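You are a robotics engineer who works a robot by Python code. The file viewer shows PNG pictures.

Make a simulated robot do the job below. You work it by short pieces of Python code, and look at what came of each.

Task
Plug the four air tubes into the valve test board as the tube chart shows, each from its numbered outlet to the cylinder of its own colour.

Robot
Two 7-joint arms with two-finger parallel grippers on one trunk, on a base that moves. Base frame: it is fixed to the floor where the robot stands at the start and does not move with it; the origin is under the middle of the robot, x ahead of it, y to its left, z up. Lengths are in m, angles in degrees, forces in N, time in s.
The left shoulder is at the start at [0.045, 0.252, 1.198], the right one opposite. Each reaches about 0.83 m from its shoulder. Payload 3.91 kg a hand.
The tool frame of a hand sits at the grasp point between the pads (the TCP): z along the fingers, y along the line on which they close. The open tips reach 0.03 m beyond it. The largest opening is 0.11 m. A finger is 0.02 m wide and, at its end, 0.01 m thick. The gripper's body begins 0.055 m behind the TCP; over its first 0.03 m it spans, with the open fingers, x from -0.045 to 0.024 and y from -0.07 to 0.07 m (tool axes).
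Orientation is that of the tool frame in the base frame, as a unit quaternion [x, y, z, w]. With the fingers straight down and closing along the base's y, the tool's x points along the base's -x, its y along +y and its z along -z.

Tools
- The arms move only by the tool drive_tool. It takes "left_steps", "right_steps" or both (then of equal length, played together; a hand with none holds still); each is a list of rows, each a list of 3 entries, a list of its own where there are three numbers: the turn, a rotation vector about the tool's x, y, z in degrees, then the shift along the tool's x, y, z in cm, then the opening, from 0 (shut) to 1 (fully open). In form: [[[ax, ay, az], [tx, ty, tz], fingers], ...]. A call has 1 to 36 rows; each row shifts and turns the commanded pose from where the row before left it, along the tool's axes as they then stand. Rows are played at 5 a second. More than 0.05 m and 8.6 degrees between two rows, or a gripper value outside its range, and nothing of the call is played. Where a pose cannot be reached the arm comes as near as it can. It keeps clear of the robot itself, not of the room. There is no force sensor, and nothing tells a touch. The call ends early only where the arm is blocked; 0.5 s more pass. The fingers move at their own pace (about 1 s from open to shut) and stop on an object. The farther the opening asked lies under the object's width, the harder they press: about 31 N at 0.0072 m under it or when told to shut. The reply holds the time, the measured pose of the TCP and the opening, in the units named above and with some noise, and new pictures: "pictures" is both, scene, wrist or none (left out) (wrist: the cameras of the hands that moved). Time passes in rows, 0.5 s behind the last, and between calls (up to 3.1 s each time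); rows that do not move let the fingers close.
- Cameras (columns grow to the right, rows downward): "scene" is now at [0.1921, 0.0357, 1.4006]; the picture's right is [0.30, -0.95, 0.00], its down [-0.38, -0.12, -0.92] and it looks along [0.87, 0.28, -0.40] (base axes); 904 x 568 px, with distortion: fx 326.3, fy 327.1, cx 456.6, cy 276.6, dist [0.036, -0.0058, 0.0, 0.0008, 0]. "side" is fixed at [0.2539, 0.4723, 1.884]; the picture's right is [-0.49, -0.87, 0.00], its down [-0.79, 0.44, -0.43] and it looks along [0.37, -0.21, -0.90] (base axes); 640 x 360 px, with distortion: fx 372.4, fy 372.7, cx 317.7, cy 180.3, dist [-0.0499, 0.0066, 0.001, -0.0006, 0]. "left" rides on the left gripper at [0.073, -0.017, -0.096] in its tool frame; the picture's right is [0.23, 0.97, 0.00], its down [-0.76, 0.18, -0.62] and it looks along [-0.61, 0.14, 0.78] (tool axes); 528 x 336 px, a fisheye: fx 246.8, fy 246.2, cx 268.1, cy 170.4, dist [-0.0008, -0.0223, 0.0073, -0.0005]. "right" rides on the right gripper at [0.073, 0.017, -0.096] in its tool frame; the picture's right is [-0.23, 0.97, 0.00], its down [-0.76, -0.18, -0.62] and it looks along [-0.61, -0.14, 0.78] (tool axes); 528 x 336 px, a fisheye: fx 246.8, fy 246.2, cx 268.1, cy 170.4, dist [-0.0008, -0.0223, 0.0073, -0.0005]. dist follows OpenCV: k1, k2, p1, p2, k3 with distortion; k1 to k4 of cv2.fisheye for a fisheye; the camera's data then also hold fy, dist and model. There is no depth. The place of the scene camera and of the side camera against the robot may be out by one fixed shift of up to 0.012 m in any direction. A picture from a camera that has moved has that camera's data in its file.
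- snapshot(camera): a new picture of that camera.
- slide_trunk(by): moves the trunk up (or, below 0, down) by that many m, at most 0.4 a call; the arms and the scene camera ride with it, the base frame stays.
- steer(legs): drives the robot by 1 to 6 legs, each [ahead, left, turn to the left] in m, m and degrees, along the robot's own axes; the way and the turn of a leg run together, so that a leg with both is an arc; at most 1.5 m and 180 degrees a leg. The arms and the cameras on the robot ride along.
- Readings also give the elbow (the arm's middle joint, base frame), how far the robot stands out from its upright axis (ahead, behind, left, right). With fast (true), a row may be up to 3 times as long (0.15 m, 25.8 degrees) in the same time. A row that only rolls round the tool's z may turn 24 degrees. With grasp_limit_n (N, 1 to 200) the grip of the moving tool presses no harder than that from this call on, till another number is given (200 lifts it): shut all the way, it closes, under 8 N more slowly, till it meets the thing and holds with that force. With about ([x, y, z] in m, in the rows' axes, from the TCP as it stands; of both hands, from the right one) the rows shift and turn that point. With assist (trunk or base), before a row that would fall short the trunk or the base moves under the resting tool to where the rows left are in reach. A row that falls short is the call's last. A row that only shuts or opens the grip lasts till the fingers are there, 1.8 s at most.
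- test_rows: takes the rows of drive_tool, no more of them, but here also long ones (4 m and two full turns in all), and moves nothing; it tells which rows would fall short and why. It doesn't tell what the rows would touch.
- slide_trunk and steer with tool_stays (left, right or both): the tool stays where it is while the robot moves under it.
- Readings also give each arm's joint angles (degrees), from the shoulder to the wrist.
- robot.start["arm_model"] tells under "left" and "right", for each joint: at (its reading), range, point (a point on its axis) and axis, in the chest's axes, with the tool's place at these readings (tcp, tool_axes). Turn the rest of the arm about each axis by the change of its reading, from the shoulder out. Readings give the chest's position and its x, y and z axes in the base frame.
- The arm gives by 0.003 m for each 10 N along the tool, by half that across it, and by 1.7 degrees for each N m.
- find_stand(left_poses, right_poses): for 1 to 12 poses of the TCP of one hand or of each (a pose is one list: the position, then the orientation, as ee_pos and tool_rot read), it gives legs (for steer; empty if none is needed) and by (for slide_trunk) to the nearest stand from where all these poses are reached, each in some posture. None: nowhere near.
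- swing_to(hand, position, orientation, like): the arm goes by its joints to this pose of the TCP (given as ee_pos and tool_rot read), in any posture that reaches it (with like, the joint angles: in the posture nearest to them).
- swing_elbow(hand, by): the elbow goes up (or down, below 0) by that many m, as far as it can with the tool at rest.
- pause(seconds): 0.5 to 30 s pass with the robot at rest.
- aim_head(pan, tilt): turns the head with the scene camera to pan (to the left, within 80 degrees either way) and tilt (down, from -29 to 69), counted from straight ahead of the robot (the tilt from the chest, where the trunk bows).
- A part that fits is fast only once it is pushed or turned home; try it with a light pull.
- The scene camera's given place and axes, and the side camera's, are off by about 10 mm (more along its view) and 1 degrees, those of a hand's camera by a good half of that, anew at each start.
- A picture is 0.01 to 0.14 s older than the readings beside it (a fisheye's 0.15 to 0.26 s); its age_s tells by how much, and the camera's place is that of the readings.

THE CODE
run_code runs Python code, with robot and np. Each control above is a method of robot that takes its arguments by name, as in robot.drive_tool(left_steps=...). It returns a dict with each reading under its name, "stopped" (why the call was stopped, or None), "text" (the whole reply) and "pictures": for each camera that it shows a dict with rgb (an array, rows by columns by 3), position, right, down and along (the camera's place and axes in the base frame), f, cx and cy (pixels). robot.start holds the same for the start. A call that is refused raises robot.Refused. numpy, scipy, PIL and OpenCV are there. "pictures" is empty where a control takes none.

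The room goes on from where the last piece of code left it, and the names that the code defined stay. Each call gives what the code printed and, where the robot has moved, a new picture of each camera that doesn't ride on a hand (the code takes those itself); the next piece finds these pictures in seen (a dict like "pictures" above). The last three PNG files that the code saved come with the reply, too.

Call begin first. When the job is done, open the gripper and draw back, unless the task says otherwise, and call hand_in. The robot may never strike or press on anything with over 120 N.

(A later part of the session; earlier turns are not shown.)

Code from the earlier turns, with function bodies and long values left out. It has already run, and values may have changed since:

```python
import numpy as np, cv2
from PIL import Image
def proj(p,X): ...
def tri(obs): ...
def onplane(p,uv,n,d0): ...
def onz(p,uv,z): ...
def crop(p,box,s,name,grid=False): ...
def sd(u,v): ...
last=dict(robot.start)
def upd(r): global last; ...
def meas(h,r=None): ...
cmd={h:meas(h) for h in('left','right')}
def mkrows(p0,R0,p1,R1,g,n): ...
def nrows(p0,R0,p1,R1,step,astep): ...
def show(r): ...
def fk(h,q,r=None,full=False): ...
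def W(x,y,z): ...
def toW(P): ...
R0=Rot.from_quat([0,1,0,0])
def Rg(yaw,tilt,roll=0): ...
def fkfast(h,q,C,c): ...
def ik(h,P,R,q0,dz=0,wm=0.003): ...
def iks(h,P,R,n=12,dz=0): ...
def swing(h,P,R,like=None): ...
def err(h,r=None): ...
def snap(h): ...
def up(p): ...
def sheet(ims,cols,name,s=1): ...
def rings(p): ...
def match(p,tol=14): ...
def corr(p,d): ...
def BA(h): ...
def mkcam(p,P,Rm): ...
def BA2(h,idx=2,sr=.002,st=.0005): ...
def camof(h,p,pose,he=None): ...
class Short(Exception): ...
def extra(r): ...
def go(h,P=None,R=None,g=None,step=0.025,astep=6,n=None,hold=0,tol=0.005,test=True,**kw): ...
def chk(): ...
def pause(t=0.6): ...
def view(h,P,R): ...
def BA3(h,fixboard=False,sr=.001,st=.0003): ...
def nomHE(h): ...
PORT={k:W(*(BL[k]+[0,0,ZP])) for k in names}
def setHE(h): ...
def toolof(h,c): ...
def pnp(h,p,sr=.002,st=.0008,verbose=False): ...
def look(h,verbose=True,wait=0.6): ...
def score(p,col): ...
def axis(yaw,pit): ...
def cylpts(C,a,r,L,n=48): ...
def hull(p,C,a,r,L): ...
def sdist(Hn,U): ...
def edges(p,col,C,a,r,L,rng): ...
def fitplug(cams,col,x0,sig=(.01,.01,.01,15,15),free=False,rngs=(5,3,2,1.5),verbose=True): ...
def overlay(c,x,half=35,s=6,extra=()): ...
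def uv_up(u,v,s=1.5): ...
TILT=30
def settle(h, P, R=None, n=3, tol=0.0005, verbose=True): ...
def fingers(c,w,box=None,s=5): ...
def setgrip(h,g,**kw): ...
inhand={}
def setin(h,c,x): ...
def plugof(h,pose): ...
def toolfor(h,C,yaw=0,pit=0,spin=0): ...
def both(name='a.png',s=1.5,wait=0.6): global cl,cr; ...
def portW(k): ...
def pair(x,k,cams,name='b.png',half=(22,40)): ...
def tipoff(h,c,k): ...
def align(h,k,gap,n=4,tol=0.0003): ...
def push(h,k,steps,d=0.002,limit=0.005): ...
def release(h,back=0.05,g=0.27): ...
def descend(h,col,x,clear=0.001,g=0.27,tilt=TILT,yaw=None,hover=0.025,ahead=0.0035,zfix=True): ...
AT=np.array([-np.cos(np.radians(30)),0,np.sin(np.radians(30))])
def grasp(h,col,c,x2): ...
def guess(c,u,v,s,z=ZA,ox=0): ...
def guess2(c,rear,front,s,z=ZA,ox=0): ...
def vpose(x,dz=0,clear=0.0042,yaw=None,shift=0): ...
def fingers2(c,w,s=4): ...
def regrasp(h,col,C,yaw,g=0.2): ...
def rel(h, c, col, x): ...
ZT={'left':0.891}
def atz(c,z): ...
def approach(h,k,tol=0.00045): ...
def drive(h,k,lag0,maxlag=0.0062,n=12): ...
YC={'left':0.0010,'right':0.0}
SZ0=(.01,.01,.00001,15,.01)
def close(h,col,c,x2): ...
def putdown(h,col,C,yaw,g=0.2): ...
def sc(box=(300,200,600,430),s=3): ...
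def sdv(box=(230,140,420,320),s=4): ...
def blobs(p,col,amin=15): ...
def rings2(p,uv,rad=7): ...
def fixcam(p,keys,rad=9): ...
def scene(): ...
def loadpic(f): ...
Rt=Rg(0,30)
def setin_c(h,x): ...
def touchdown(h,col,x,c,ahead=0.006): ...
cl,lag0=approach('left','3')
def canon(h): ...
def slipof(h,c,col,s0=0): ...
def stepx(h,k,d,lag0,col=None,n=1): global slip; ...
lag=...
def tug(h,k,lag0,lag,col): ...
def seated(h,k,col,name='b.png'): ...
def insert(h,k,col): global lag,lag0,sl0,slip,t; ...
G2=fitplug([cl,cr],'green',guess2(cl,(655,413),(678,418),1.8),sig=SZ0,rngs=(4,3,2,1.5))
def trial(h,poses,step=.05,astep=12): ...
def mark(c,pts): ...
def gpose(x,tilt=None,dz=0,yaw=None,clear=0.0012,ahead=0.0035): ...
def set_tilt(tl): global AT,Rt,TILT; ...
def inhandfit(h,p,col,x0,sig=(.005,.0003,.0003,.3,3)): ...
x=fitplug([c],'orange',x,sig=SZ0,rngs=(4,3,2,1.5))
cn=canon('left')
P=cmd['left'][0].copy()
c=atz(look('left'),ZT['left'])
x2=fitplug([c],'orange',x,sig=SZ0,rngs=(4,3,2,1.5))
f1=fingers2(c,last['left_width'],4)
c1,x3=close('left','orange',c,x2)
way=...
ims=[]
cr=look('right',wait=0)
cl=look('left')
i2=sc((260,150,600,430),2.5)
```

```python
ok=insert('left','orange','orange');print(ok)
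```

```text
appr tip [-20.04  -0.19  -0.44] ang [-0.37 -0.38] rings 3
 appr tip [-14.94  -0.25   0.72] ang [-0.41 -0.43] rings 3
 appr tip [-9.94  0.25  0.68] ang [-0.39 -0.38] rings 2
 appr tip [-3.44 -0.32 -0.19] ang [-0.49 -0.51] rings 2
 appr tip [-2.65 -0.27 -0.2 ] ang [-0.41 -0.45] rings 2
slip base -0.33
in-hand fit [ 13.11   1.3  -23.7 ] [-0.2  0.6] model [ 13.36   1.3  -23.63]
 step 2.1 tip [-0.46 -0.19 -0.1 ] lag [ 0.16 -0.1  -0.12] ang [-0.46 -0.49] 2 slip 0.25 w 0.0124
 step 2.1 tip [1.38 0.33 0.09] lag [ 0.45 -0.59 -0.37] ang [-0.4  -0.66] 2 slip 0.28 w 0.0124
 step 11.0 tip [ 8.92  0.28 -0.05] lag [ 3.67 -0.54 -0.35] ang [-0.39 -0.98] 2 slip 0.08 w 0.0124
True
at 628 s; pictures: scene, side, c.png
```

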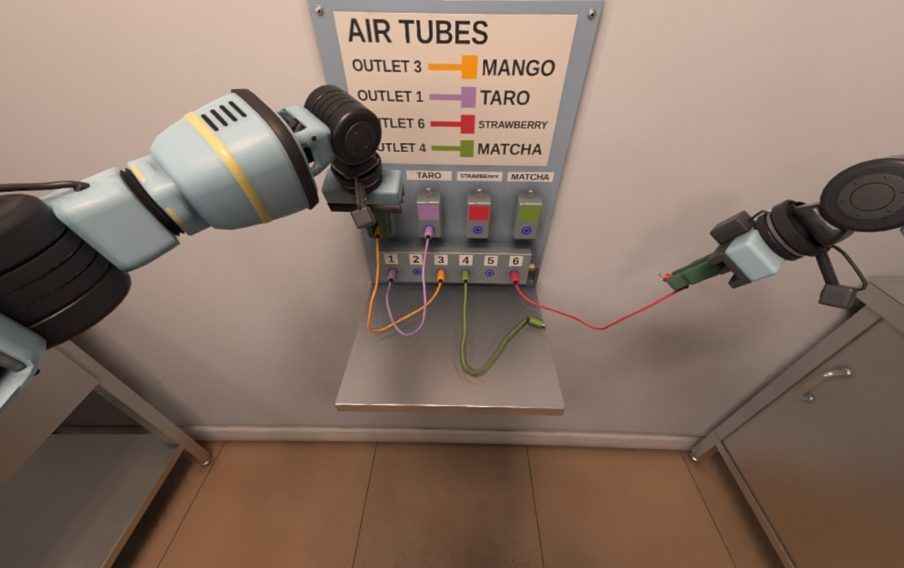

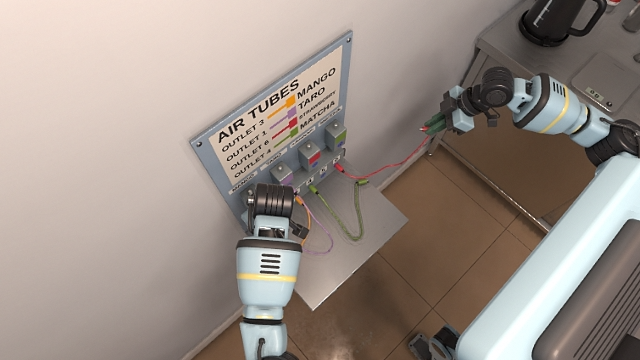

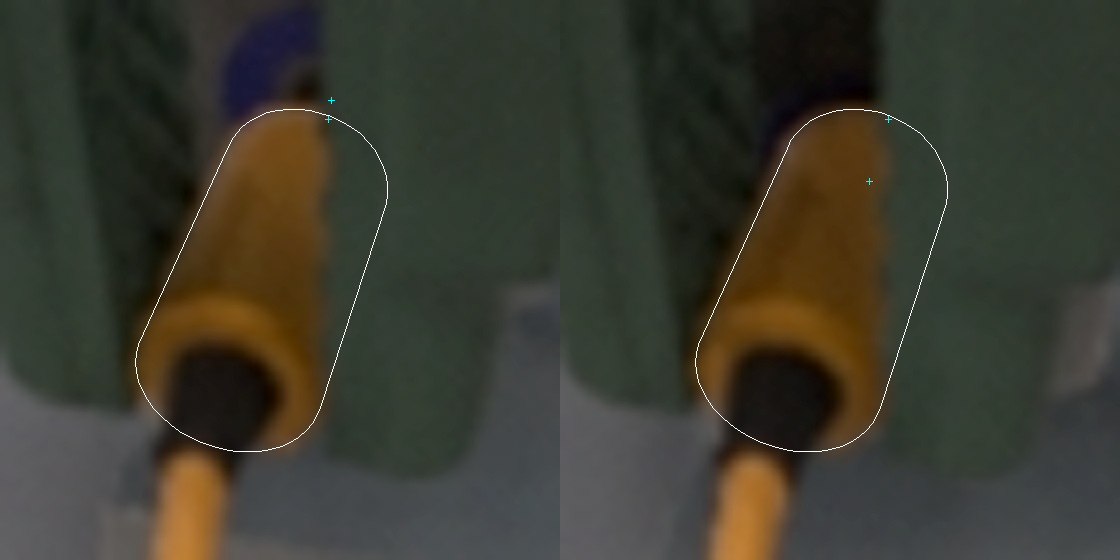

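```python
if tug('left','orange',lag0,lag,'orange'):
    release('left',g=0.27,back=0.06);seated('left','orange','orange')
    go('left',W(-0.2,0.10,1.14),Rg(-20,25))
    go('left',W(-0.2,-0.03,1.10),Rg(-60,25))
    cl=look('left');cr=look('right',wait=0);sheet([up(cl),up(cr)],2,'a.png',1.8)
    G2=fitplug([cl,cr],'green',G2,sig=SZ0,rngs=(4,3,2,1.5))
    for tl in(30,20):
        print('matcha',tl,trial('left',[(W(-0.07,-0.135,1.066),Rg(0,tl)),(W(-0.022,-0.135,1.066),Rg(0,tl))]))
    print('G2',trial('left',[gpose(G2,5,dz=0.1),gpose(G2,5)]))
```

```text
step 2.1 tip [ 8.89  0.52 -0.49] lag [ 5.83 -0.79  0.05] ang [-0.39 -1.09] 2 slip 0.07 w 0.0124
 step -5.8 tip [ 8.96  0.38 -0.22] lag [ 0.01 -0.65  0.07] ang [-0.43 -0.31] 2 slip 0.14 w 0.0124
 step -2.5 tip [ 8.77  0.43 -0.15] lag [-2.42 -0.68  0.14] ang [-0.36  0.07] 2 slip 0.02 w 0.0124
 step 2.8 tip [ 8.84  0.43 -0.14] lag [ 0.39 -0.7   0.05] ang [-0.41 -0.17] 2 slip 0.11 w 0.0124
HOLDS 8.89 8.77
left width 0.0296 
look left ['red', 'green', '2'] rms 0.02 tool-cmd [-2.9  0.9  0.4] [ 0.11  0.66 -0.38] meas-cmd [-2.   0.5 -1.1]
orange C [-0.0135  0.1354  1.0414] yaw -0.4 pit -0.1  n [74] rms 0.16
look left ['red', '2'] rms 0.03 tool-cmd [-2.4  3.2  1.7] [ 0.16  0.52 -0.13] meas-cmd [-1.1  1.9  2.3]
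look right [] rms None tool-cmd [-0.1 -0.4  1.1] [ 0.17 -0.12 -0.2 ] meas-cmd [-0.4  0.9  1.5]
green C [-0.0728 -0.172   0.868 ] yaw -117.9 pit 0.0  n [46, 24] rms 0.44
matcha 30 left hand would fall short: row 7 (row 7: the arm would meet the robot's body; short by 0.046 m and 0.0 degrees; no clear posture reaches the last pose from here; it does with the base 0.1 m ahead and 0.0 to the left; it does with the tool turned by [6.0, -29.0, 0.0] degrees about the base axes; with assist the robot looks for a place from which the rows are in reach)
matcha 20 left hand would fall short: row 6, 7 (row 6: the arm would meet the robot's body; short by 0.013 m and 5.0 degrees; no clear posture reaches the last pose from here; it does with the base 0.1 m ahead and 0.0 to the left; it does with the tool turned by [-15.0, -25.0, -7.0] degrees about the base axes; with assist the robot looks for a place from which the rows are in reach)
G2 left hand would fall short: row 5, 6, 7, 8 (row 5: the arm would meet the robot's body; short by 0.027 m and 8.0 degrees; no clear posture reaches the last pose from here; it does with the base 0.071 m ahead and -0.071 to the left and the trunk moved by -0.15; with assist the robot looks for a place from which the rows are in reach)
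at 639 s; pictures: scene, side, b.png, a.png
```

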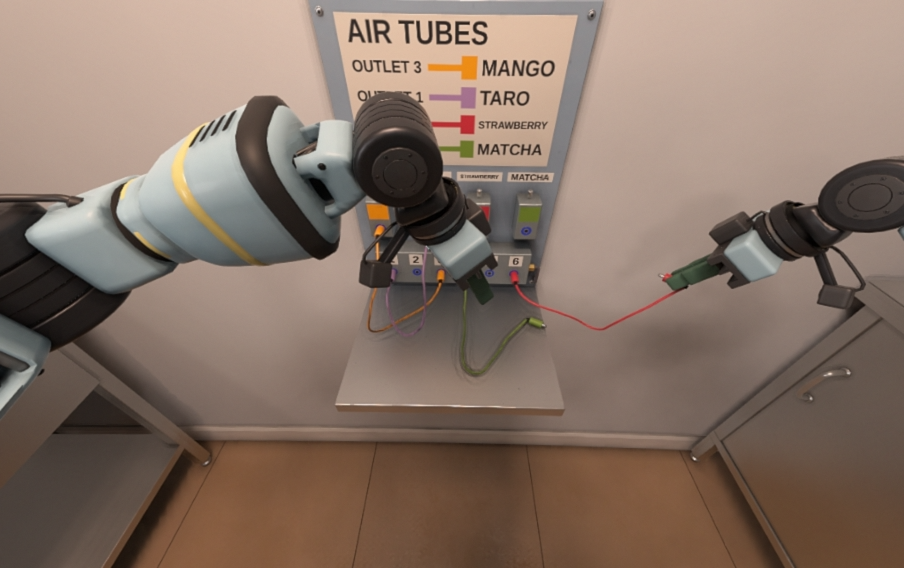

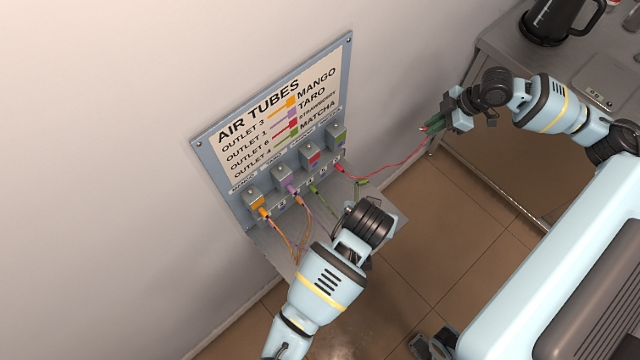

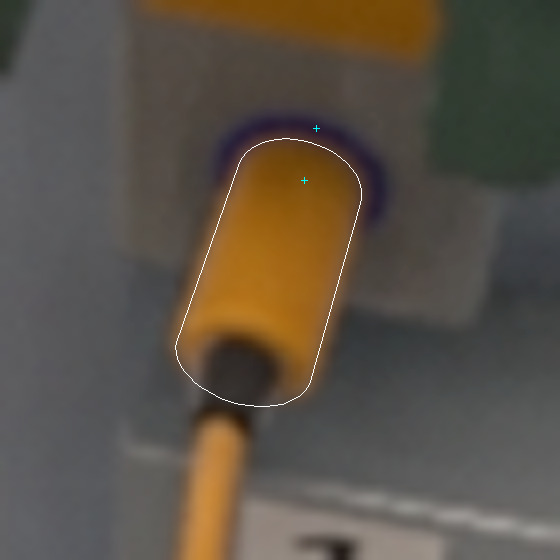

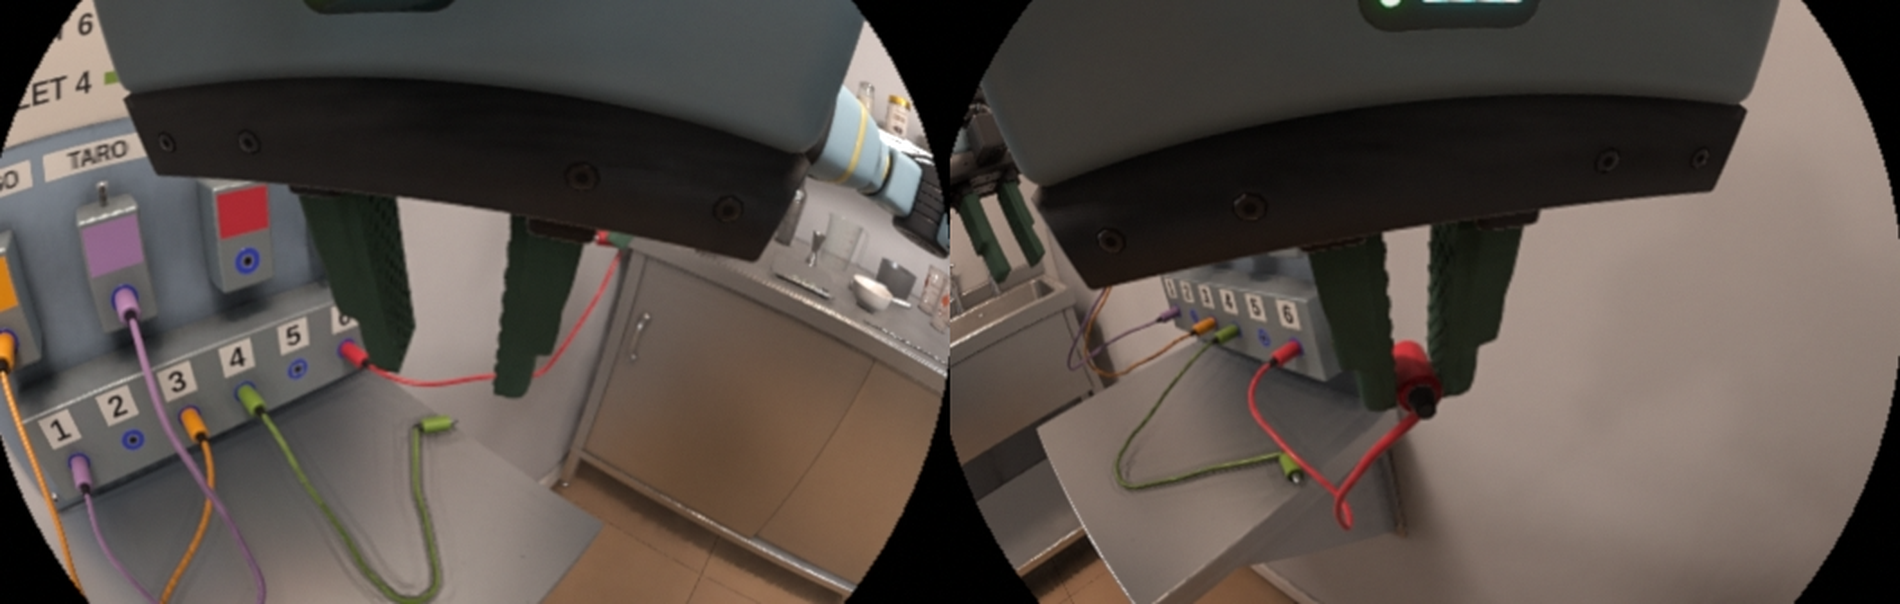

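```python
set_tilt(30);YC['right']=0.0
go('left',W(-0.17,0.13,1.13),Rg(-55,35),g=0.9)
print(canon('right')*1000)
go('right',*toolfor('right',[-0.11,-0.22,1.10],25),step=0.012,astep=4)
go('right',*toolfor('right',[-0.08,-0.10,1.09],10),step=0.012,astep=4)
go('right',*toolfor('right',portW('red')+[-0.038,0,0],0),step=0.01)
cl=look('left');cr=look('right',wait=0);sheet([up(cl),up(cr)],2,'a.png',1.8)
xp=plugof('right',cr['tool']);print(xp);pair(xp,'red',[cl,cr])
```

```text
{'left': np.float64(0.8909924935233152), 'right': np.float64(0.8909924935233152)}
[ 15.0986  -0.     -24.3701   0.       0.    ]
look left ['red', '2'] rms 0.01 tool-cmd [-3.7  1.9 -0.5] [ 0.14  0.37 -0.01] meas-cmd [-2.6  0.9 -0.8]
look right ['green', '2'] rms 0.01 tool-cmd [-2.1  0.3  0.5] [ 0.01 -0.09 -0.06] meas-cmd [-1.9  0.2  0.2]
[-0.04   -0.0447  1.0419 -0.0632  0.0885]
at 650 s; pictures: scene, side, a.png, b.png
```

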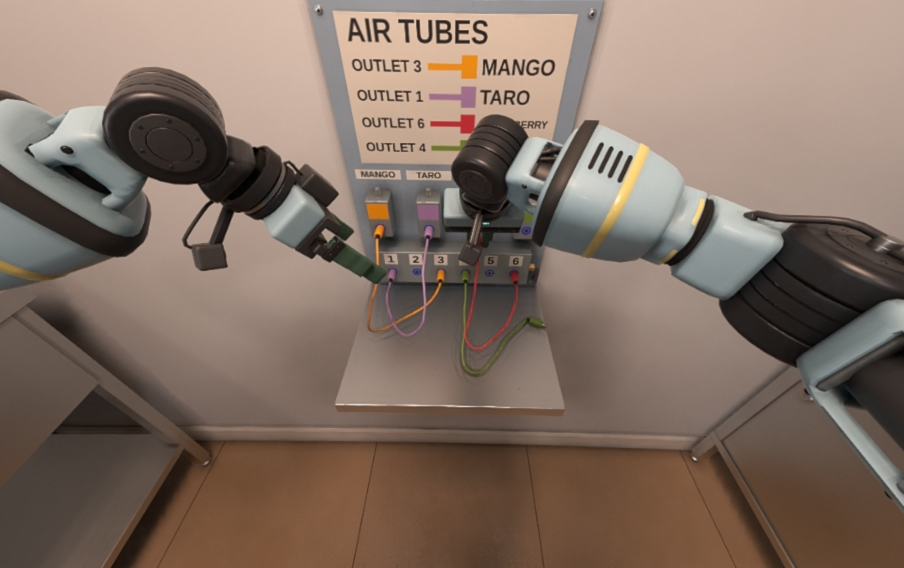

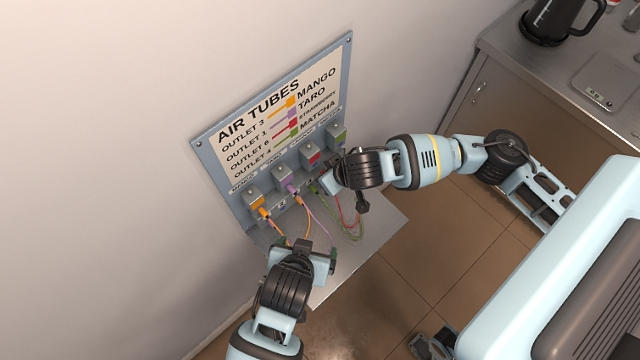

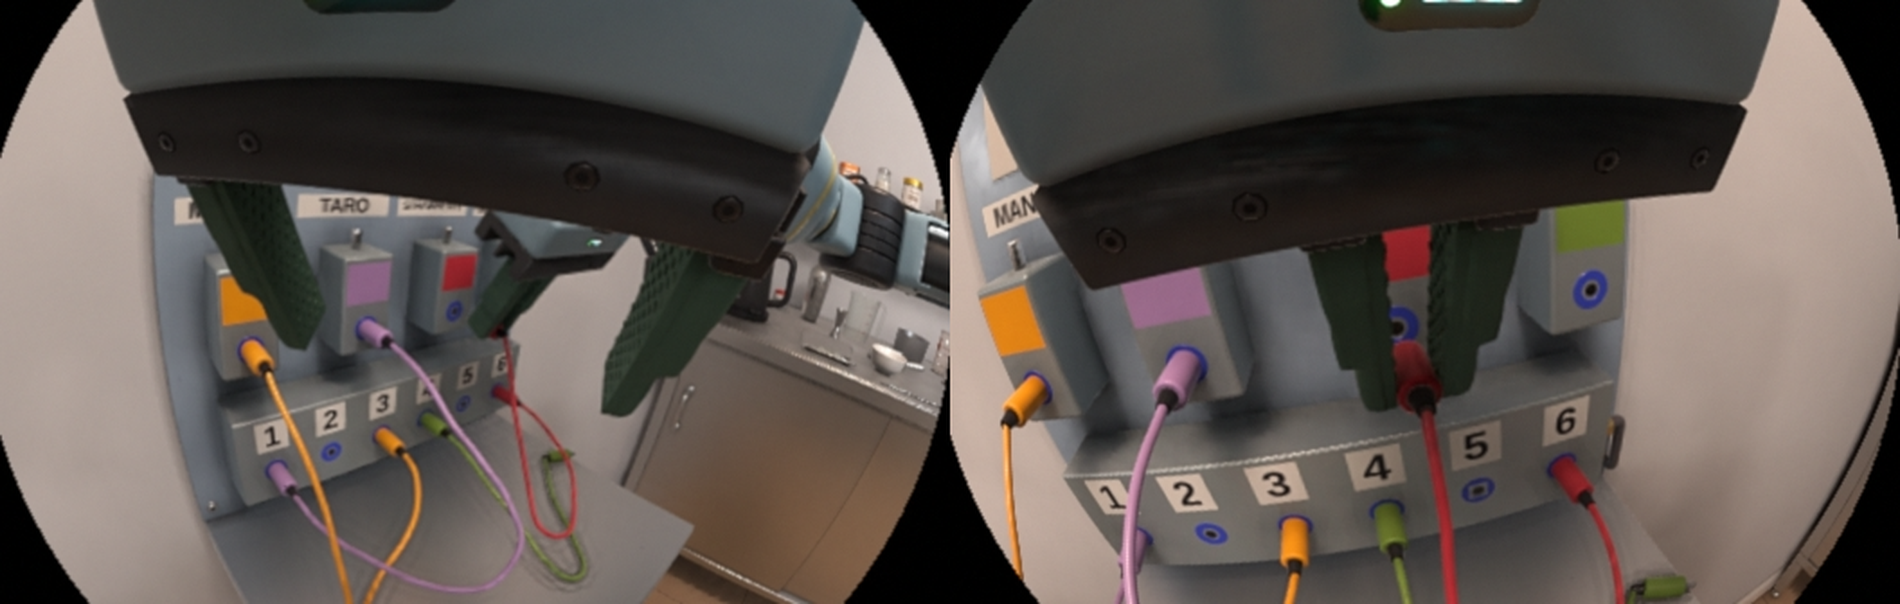

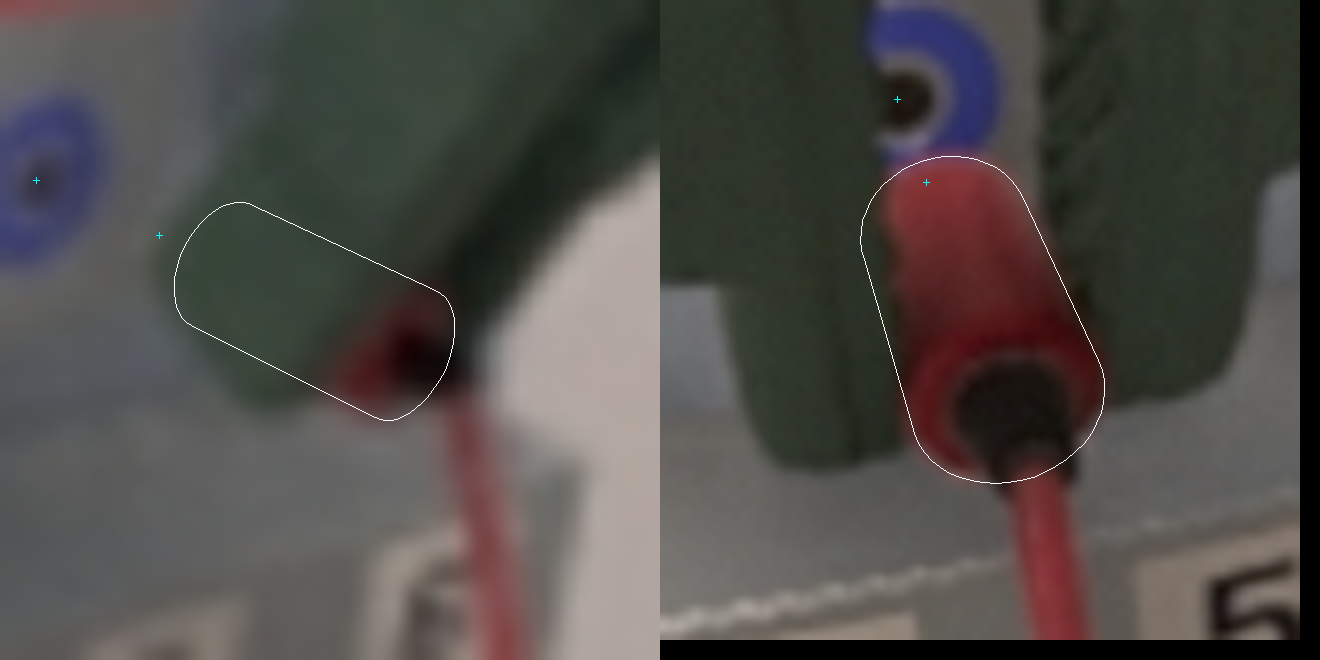

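```python
x=fitplug([cl,cr],'red',xp,sig=(.003,.0005,.001,.3,1),rngs=(2,1.5,1.5))
xi,_=inhandfit('right',cr,'red',canon('right'));print(xi*1000)
s_=slipof('right',cr,'red');print('slip',s_*1000)
cn=canon('right');cn[0]+=0.5*(s_+0.0003);setin_c('right',cn)
ok=insert('right','red','red');print(ok)
```

```text
red C [-0.0401 -0.0447  1.0419] yaw -0.1 pit 0.2  n [4, 67] rms 0.41
[ 15.0708  -0.0125 -24.3694 -54.6844 153.8497]
slip 0.008579734404439918
 appr tip [-18.3    0.21   0.63] ang [-0.07  0.09] rings 2
 appr tip [-12.57   0.81   0.39] ang [0.01 0.1 ] rings 2
 appr tip [-7.93 -0.63  0.04] ang [0.01 0.03] rings 2
 appr tip [-2.73  0.7  -0.2 ] ang [0.04 0.05] rings 2
 appr tip [-4.75 -0.41 -0.35] ang [0.09 0.14] rings 2
 appr tip [-2.73  0.7  -0.22] ang [0.02 0.05] rings 2
 appr tip [-4.77 -0.59  0.61] ang [0.04 0.07] rings 2
 appr tip [-2.65 -0.45  0.58] ang [0.07 0.04] rings 2
slip base -0.04
in-hand fit [ 14.86  -0.08 -24.22] [-0.5  0.3] model [ 15.25  -0.   -24.37]
 step 2.1 tip [-0.5  -0.46  0.6 ] lag [-0.06  0.02 -0.04] ang [ 0.08 -0.02] 2 slip -0.01 w 0.0126
 step 2.1 tip [ 0.49 -0.59  0.59] lag [ 0.91  0.16 -0.09] ang [ 0.11 -0.17] 2 slip -0.15 w 0.0126
 step 2.1 tip [ 1.34 -0.49  0.6 ] lag [ 2.16  0.06 -0.05] ang [ 0.12 -0.05] 2 slip -0.15 w 0.0126
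 step 9.3 tip [ 8.01 -0.49  0.49] lag [ 4.79  0.04 -0.11] ang [ 0.05 -0.48] 2 slip -0.15 w 0.0126
True
at 662 s; pictures: scene, side, c.png
```

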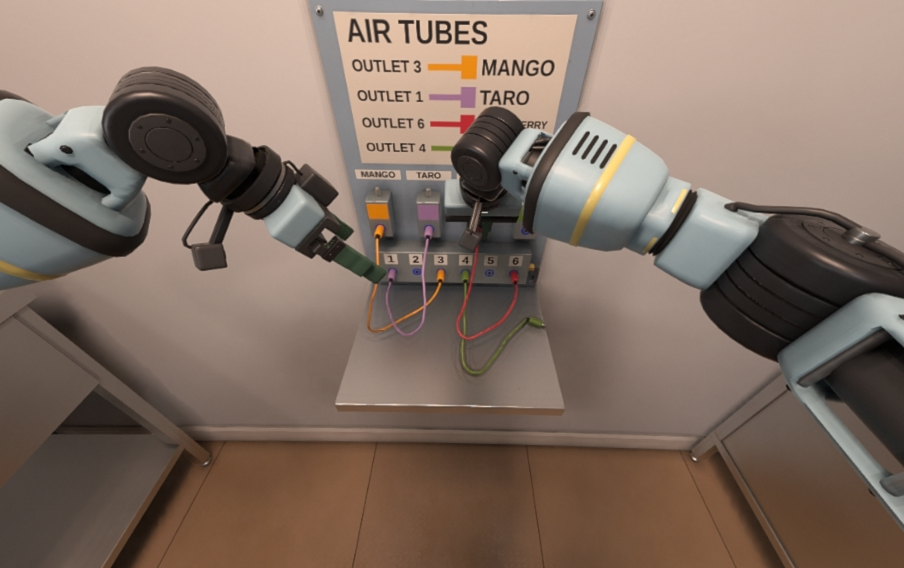

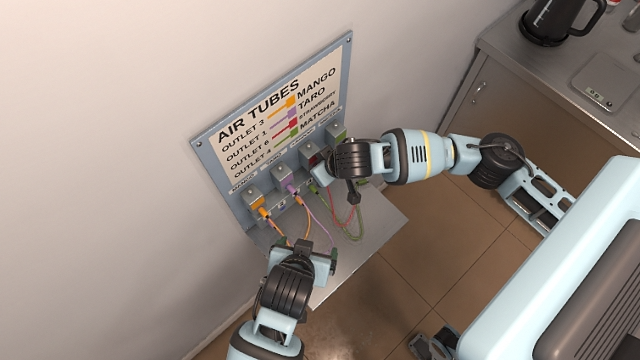

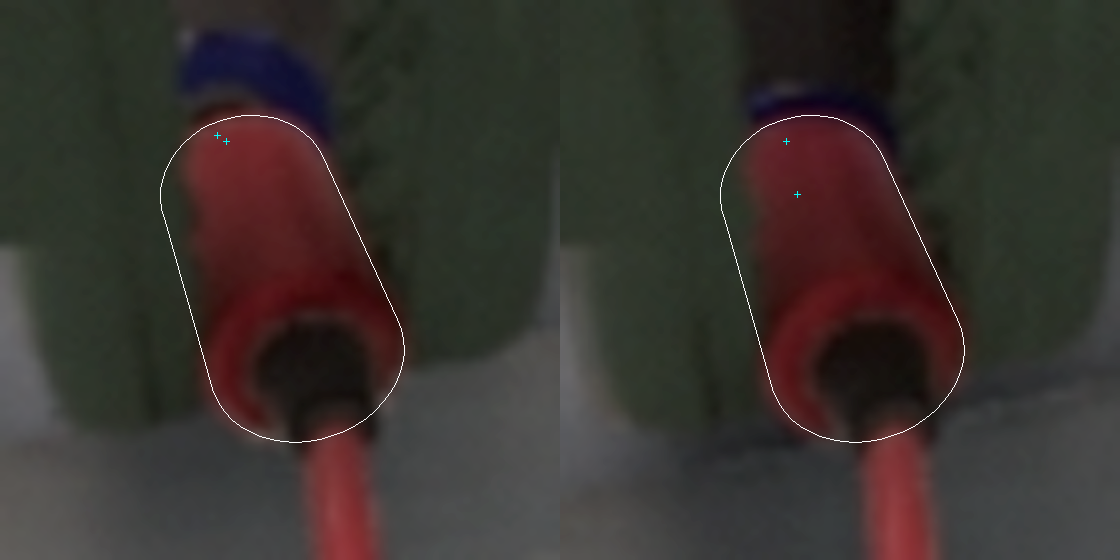

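```python
if tug('right','red',lag0,lag,'red'):
    release('right',g=0.27,back=0.06);seated('right','red','red')
    go('right',W(-0.13,-0.22,1.12),Rg(40,22))
    go('right',W(-0.11,-0.22,1.0),Rg(62,18),g=0.24)
    go('left',W(-0.25,0.05,1.08),Rg(-45,28))
    cl=look('left');cr=look('right',wait=0);sheet([up(cl),up(cr)],2,'a.png',1.8)
    G2=fitplug([cl,cr],'green',G2,sig=SZ0,rngs=(4,3,2,1.5))
```

```text
step 1.2 tip [ 8.04 -0.46  0.45] lag [ 5.97 -0.01 -0.12] ang [ 0.01 -0.63] 2 slip -0.13 w 0.0126
 step -6.0 tip [ 7.86 -0.31  0.55] lag [ 0.11 -0.16  0.18] ang [-0.    0.42] 2 slip -0.20 w 0.0126
 step -2.5 tip [ 7.93 -0.3   0.56] lag [-2.42 -0.17  0.24] ang [0.01 0.64] 2 slip -0.15 w 0.0126
 step 2.8 tip [ 8.19 -0.58  0.44] lag [0.16 0.13 0.26] ang [0.07 0.35] 2 slip -0.12 w 0.0126
HOLDS 8.04 7.93
right width 0.0296 
look right ['green', '2'] rms 0.02 tool-cmd [-2.  -0.4  0.2] [0.23 0.11 0.05] meas-cmd [-0.2 -0.3 -0.7]
red C [-0.0131 -0.0454  1.0415] yaw -0.0 pit 0.2  n [68] rms 0.27
look left ['2'] rms 0.01 tool-cmd [-4.1  0.7  1.5] [0.04 0.35 0.07] meas-cmd [-3.7  1.5  2.1]
look right [] rms None tool-cmd [-1.5 -2.9  1. ] [ 0.03 -0.06  0.25] meas-cmd [-1.1 -1.1  1.4]
green C [-0.0721 -0.1723  0.868 ] yaw -117.0 pit 0.0  n [38, 53] rms 0.32
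at 676 s; pictures: scene, side, b.png, a.png
```

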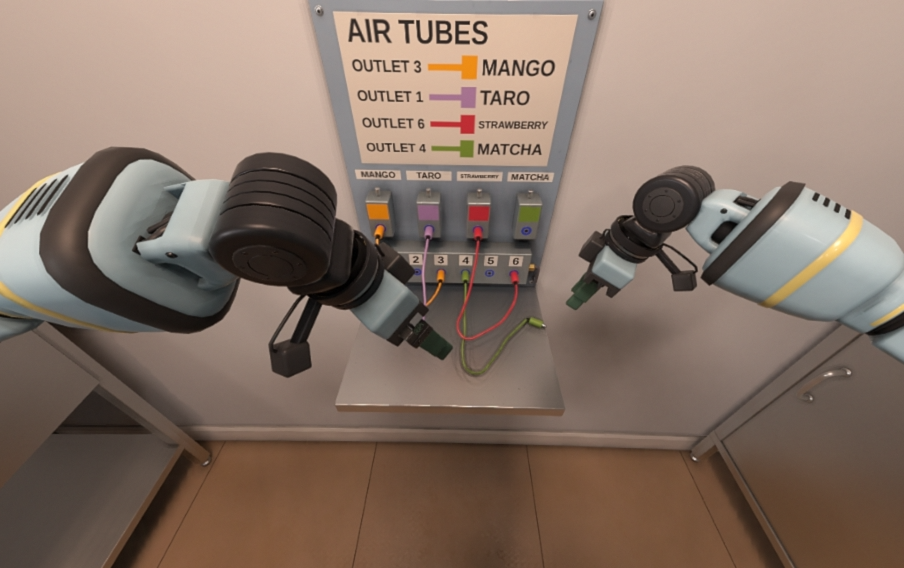

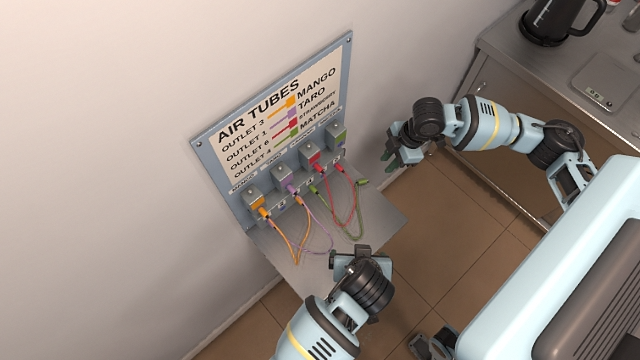

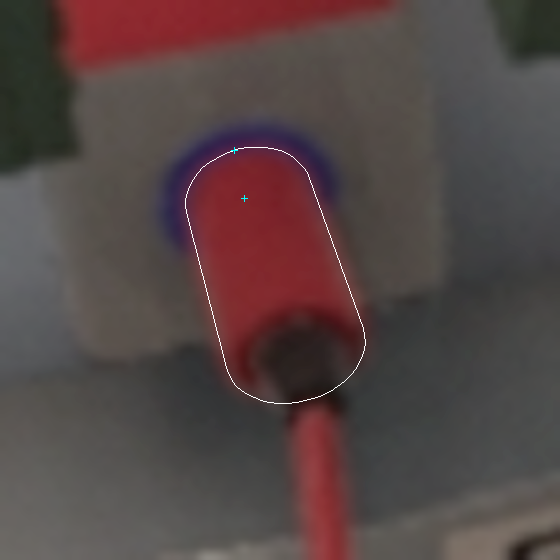

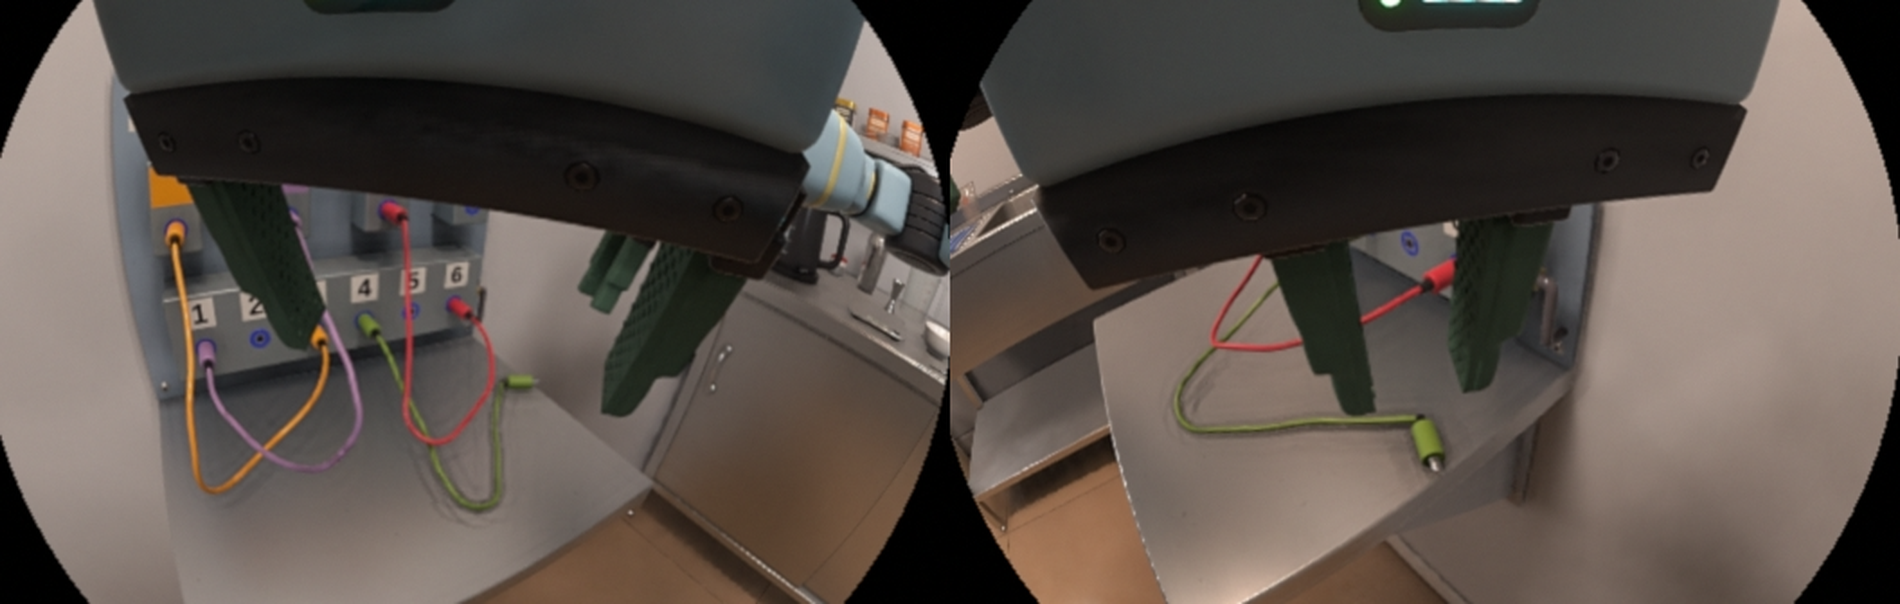

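```python
import inspect
print(G2, ZT, YC, AT, SZ0, inhand, Rt.as_quat(), TILT, R0.as_quat())
```

```text
[  -0.0721   -0.1723    0.868  -117.0464    0.0001] {'left': np.float64(0.8909924935233152), 'right': np.float64(0.8909924935233152)} {'left': 0.001, 'right': 0.0} [-0.866  0.     0.5  ] (0.01, 0.01, 1e-05, 15, 0.01) {'right': (array([-0.001 , -0.    ,  0.0287]), array([-0.866,  0.   ,  0.5  ])), 'left': (array([-0.0045,  0.0013,  0.0268]), array([-0.9397,  0.    ,  0.342 ]))} [-0.106   0.9601  0.0284  0.2573] 30 [0. 1. 0. 0.]
at 676 s; pictures: none, as the robot has not moved
```

```python
both('a.png',1.8)
print(toW(cmd['right'][0]), toW(cmd['left'][0]))
Image.fromarray(sc((280,150,640,440),3.5)).save('b.png')
show(last if isinstance(last,dict) else last())
```

```text
look left ['2'] rms 0.01 tool-cmd [-4.   0.9  1.6] [0.06 0.34 0.08] meas-cmd [-3.7  1.5  2.1]
look right [] rms None tool-cmd [-1.5 -2.8  1. ] [ 0.03 -0.07  0.26] meas-cmd [-1.1 -1.1  1.4]
[-0.11 -0.22  1.  ] [-0.25  0.05  1.08]
stopped: None
left [0.3821, 0.3059, 1.0821] [0.27, 0.933, -0.069, 0.229] w 0.0997 q [105.1, 34.9, -74.9, 123.1, 75.1, -81.6, 42.0] el [0.2021, 0.6363, 1.1783]
right [0.5807, 0.071, 1.0014] [-0.6, 0.784, 0.095, 0.124] w 0.0266 q [96.8, 42.3, -73.3, 87.4, 85.8, -80.2, -18.9] el [0.3695, -0.2223, 1.1462]
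at 676 s; pictures: scene, side, a.png, b.png
```

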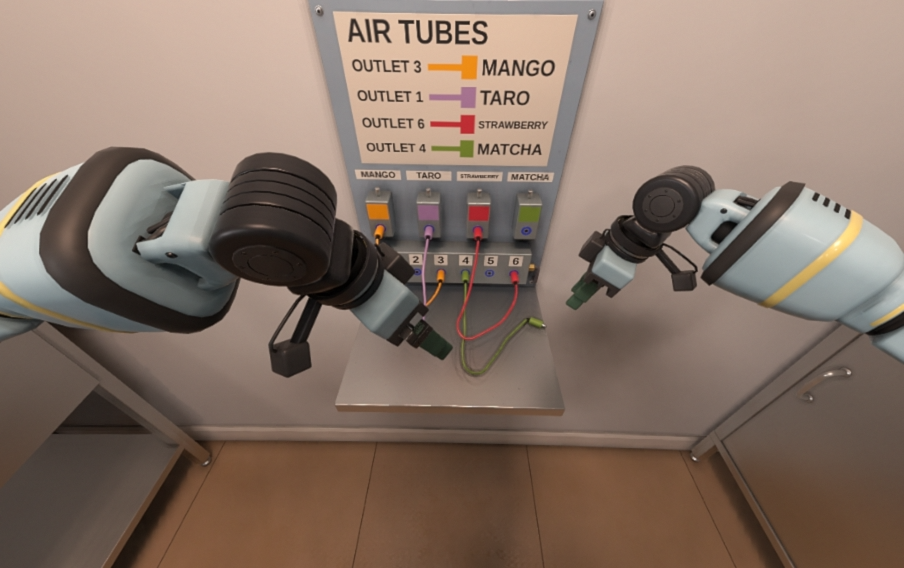

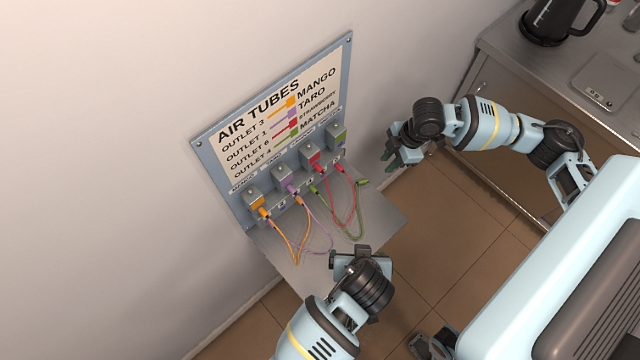

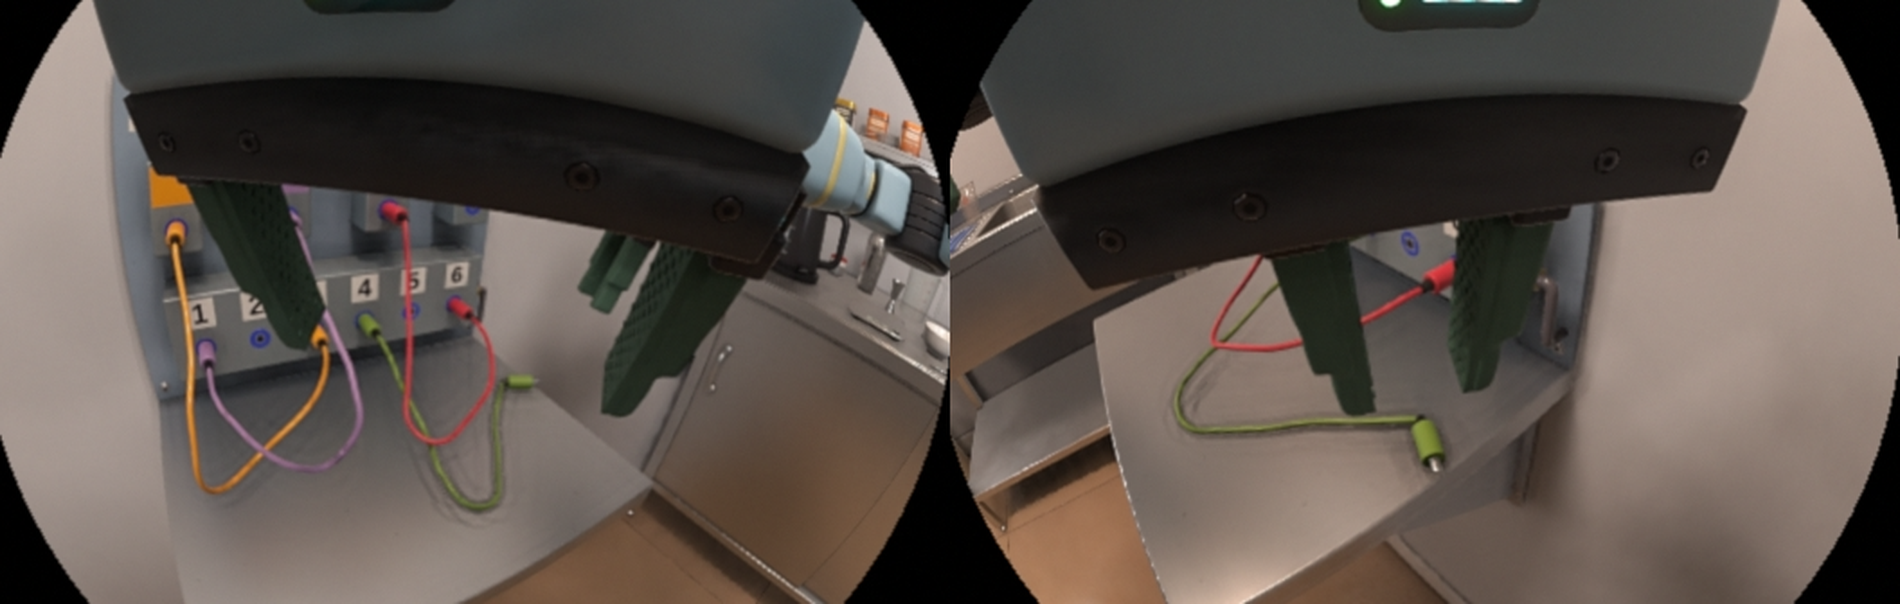

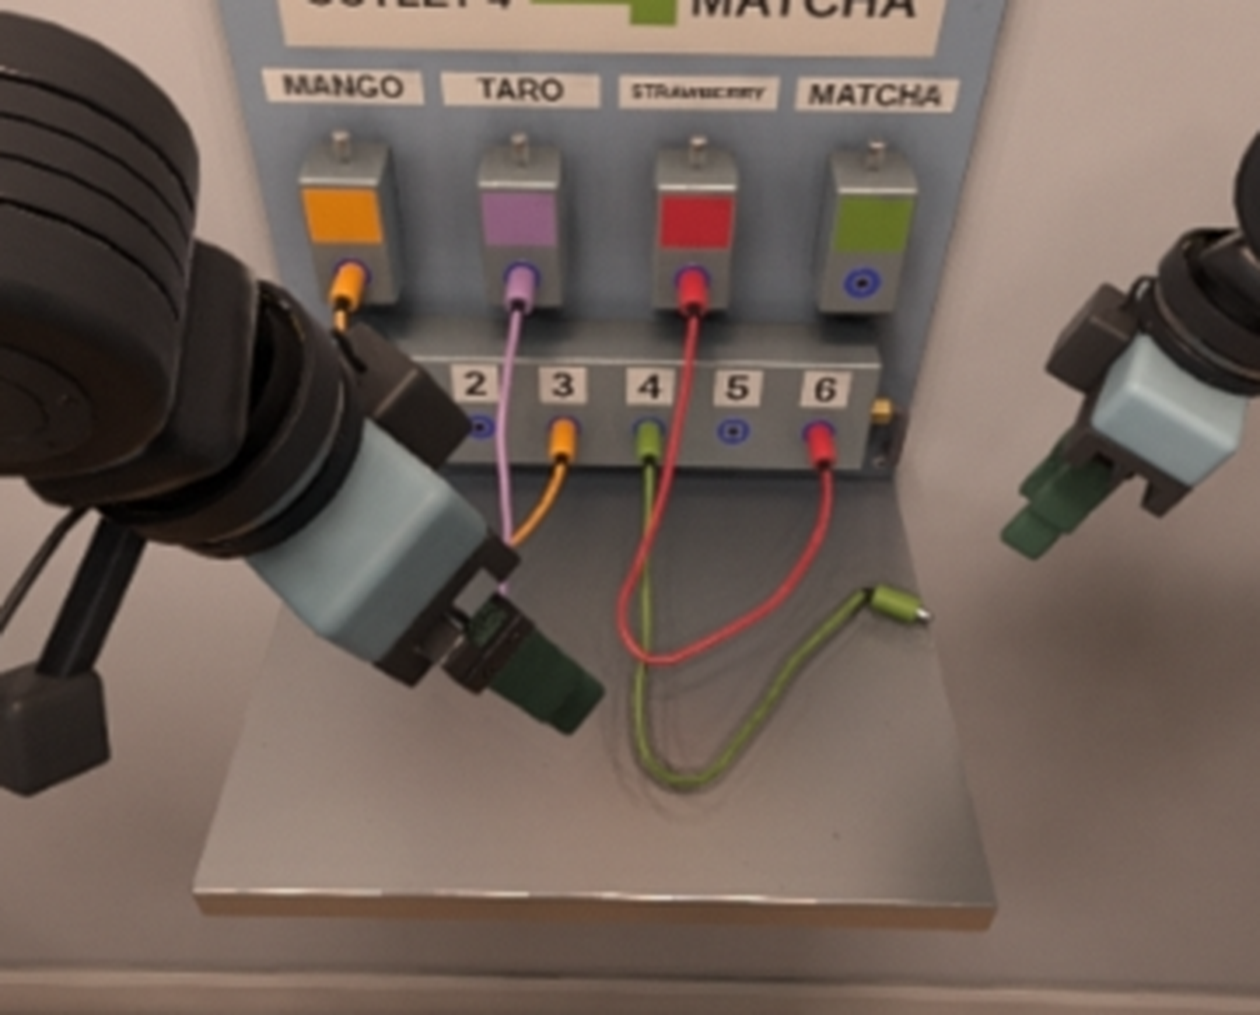

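```python
x=fitplug([cr],'green',G2,sig=SZ0,rngs=(5,3,2,1.5))
def fpose(x,tilt=18,z=0.8925,sh=0.0):
    yw=x[3]+180
    P=W(x[0],x[1],0)-axis(yw,0)*(0.0239*np.tan(np.radians(tilt))+sh);P[2]=z
    return P,Rg(yw,tilt)
P,R=fpose(x,z=0.8925+0.03)
print(trial('right',[(P,R),fpose(x)]))
go('right',P,R,g=0.26,step=0.015)
c=look('right');x=fitplug([c],'green',x,sig=SZ0,rngs=(5,3,2,1.5))
sheet([np.asarray(crop(up(c),(0,0,528,336),1.7,None)),overlay(c,x,35,8)],2,'a.png')
Image.fromarray(sc((400,180,700,420),4)).save('b.png')
```

```text
green C [-0.0721 -0.1725  0.868 ] yaw -116.8 pit 0.0  n [57] rms 0.22
every row is in reach
look right [] rms None tool-cmd [-0.2 -0.9  0.7] [ 0.05 -0.29  0.08] meas-cmd [ 0.4 -0.5  0. ]
green C [-0.0711 -0.171   0.868 ] yaw -116.4 pit 0.0  n [91] rms 0.21
at 679 s; pictures: scene, side, a.png, b.png
```

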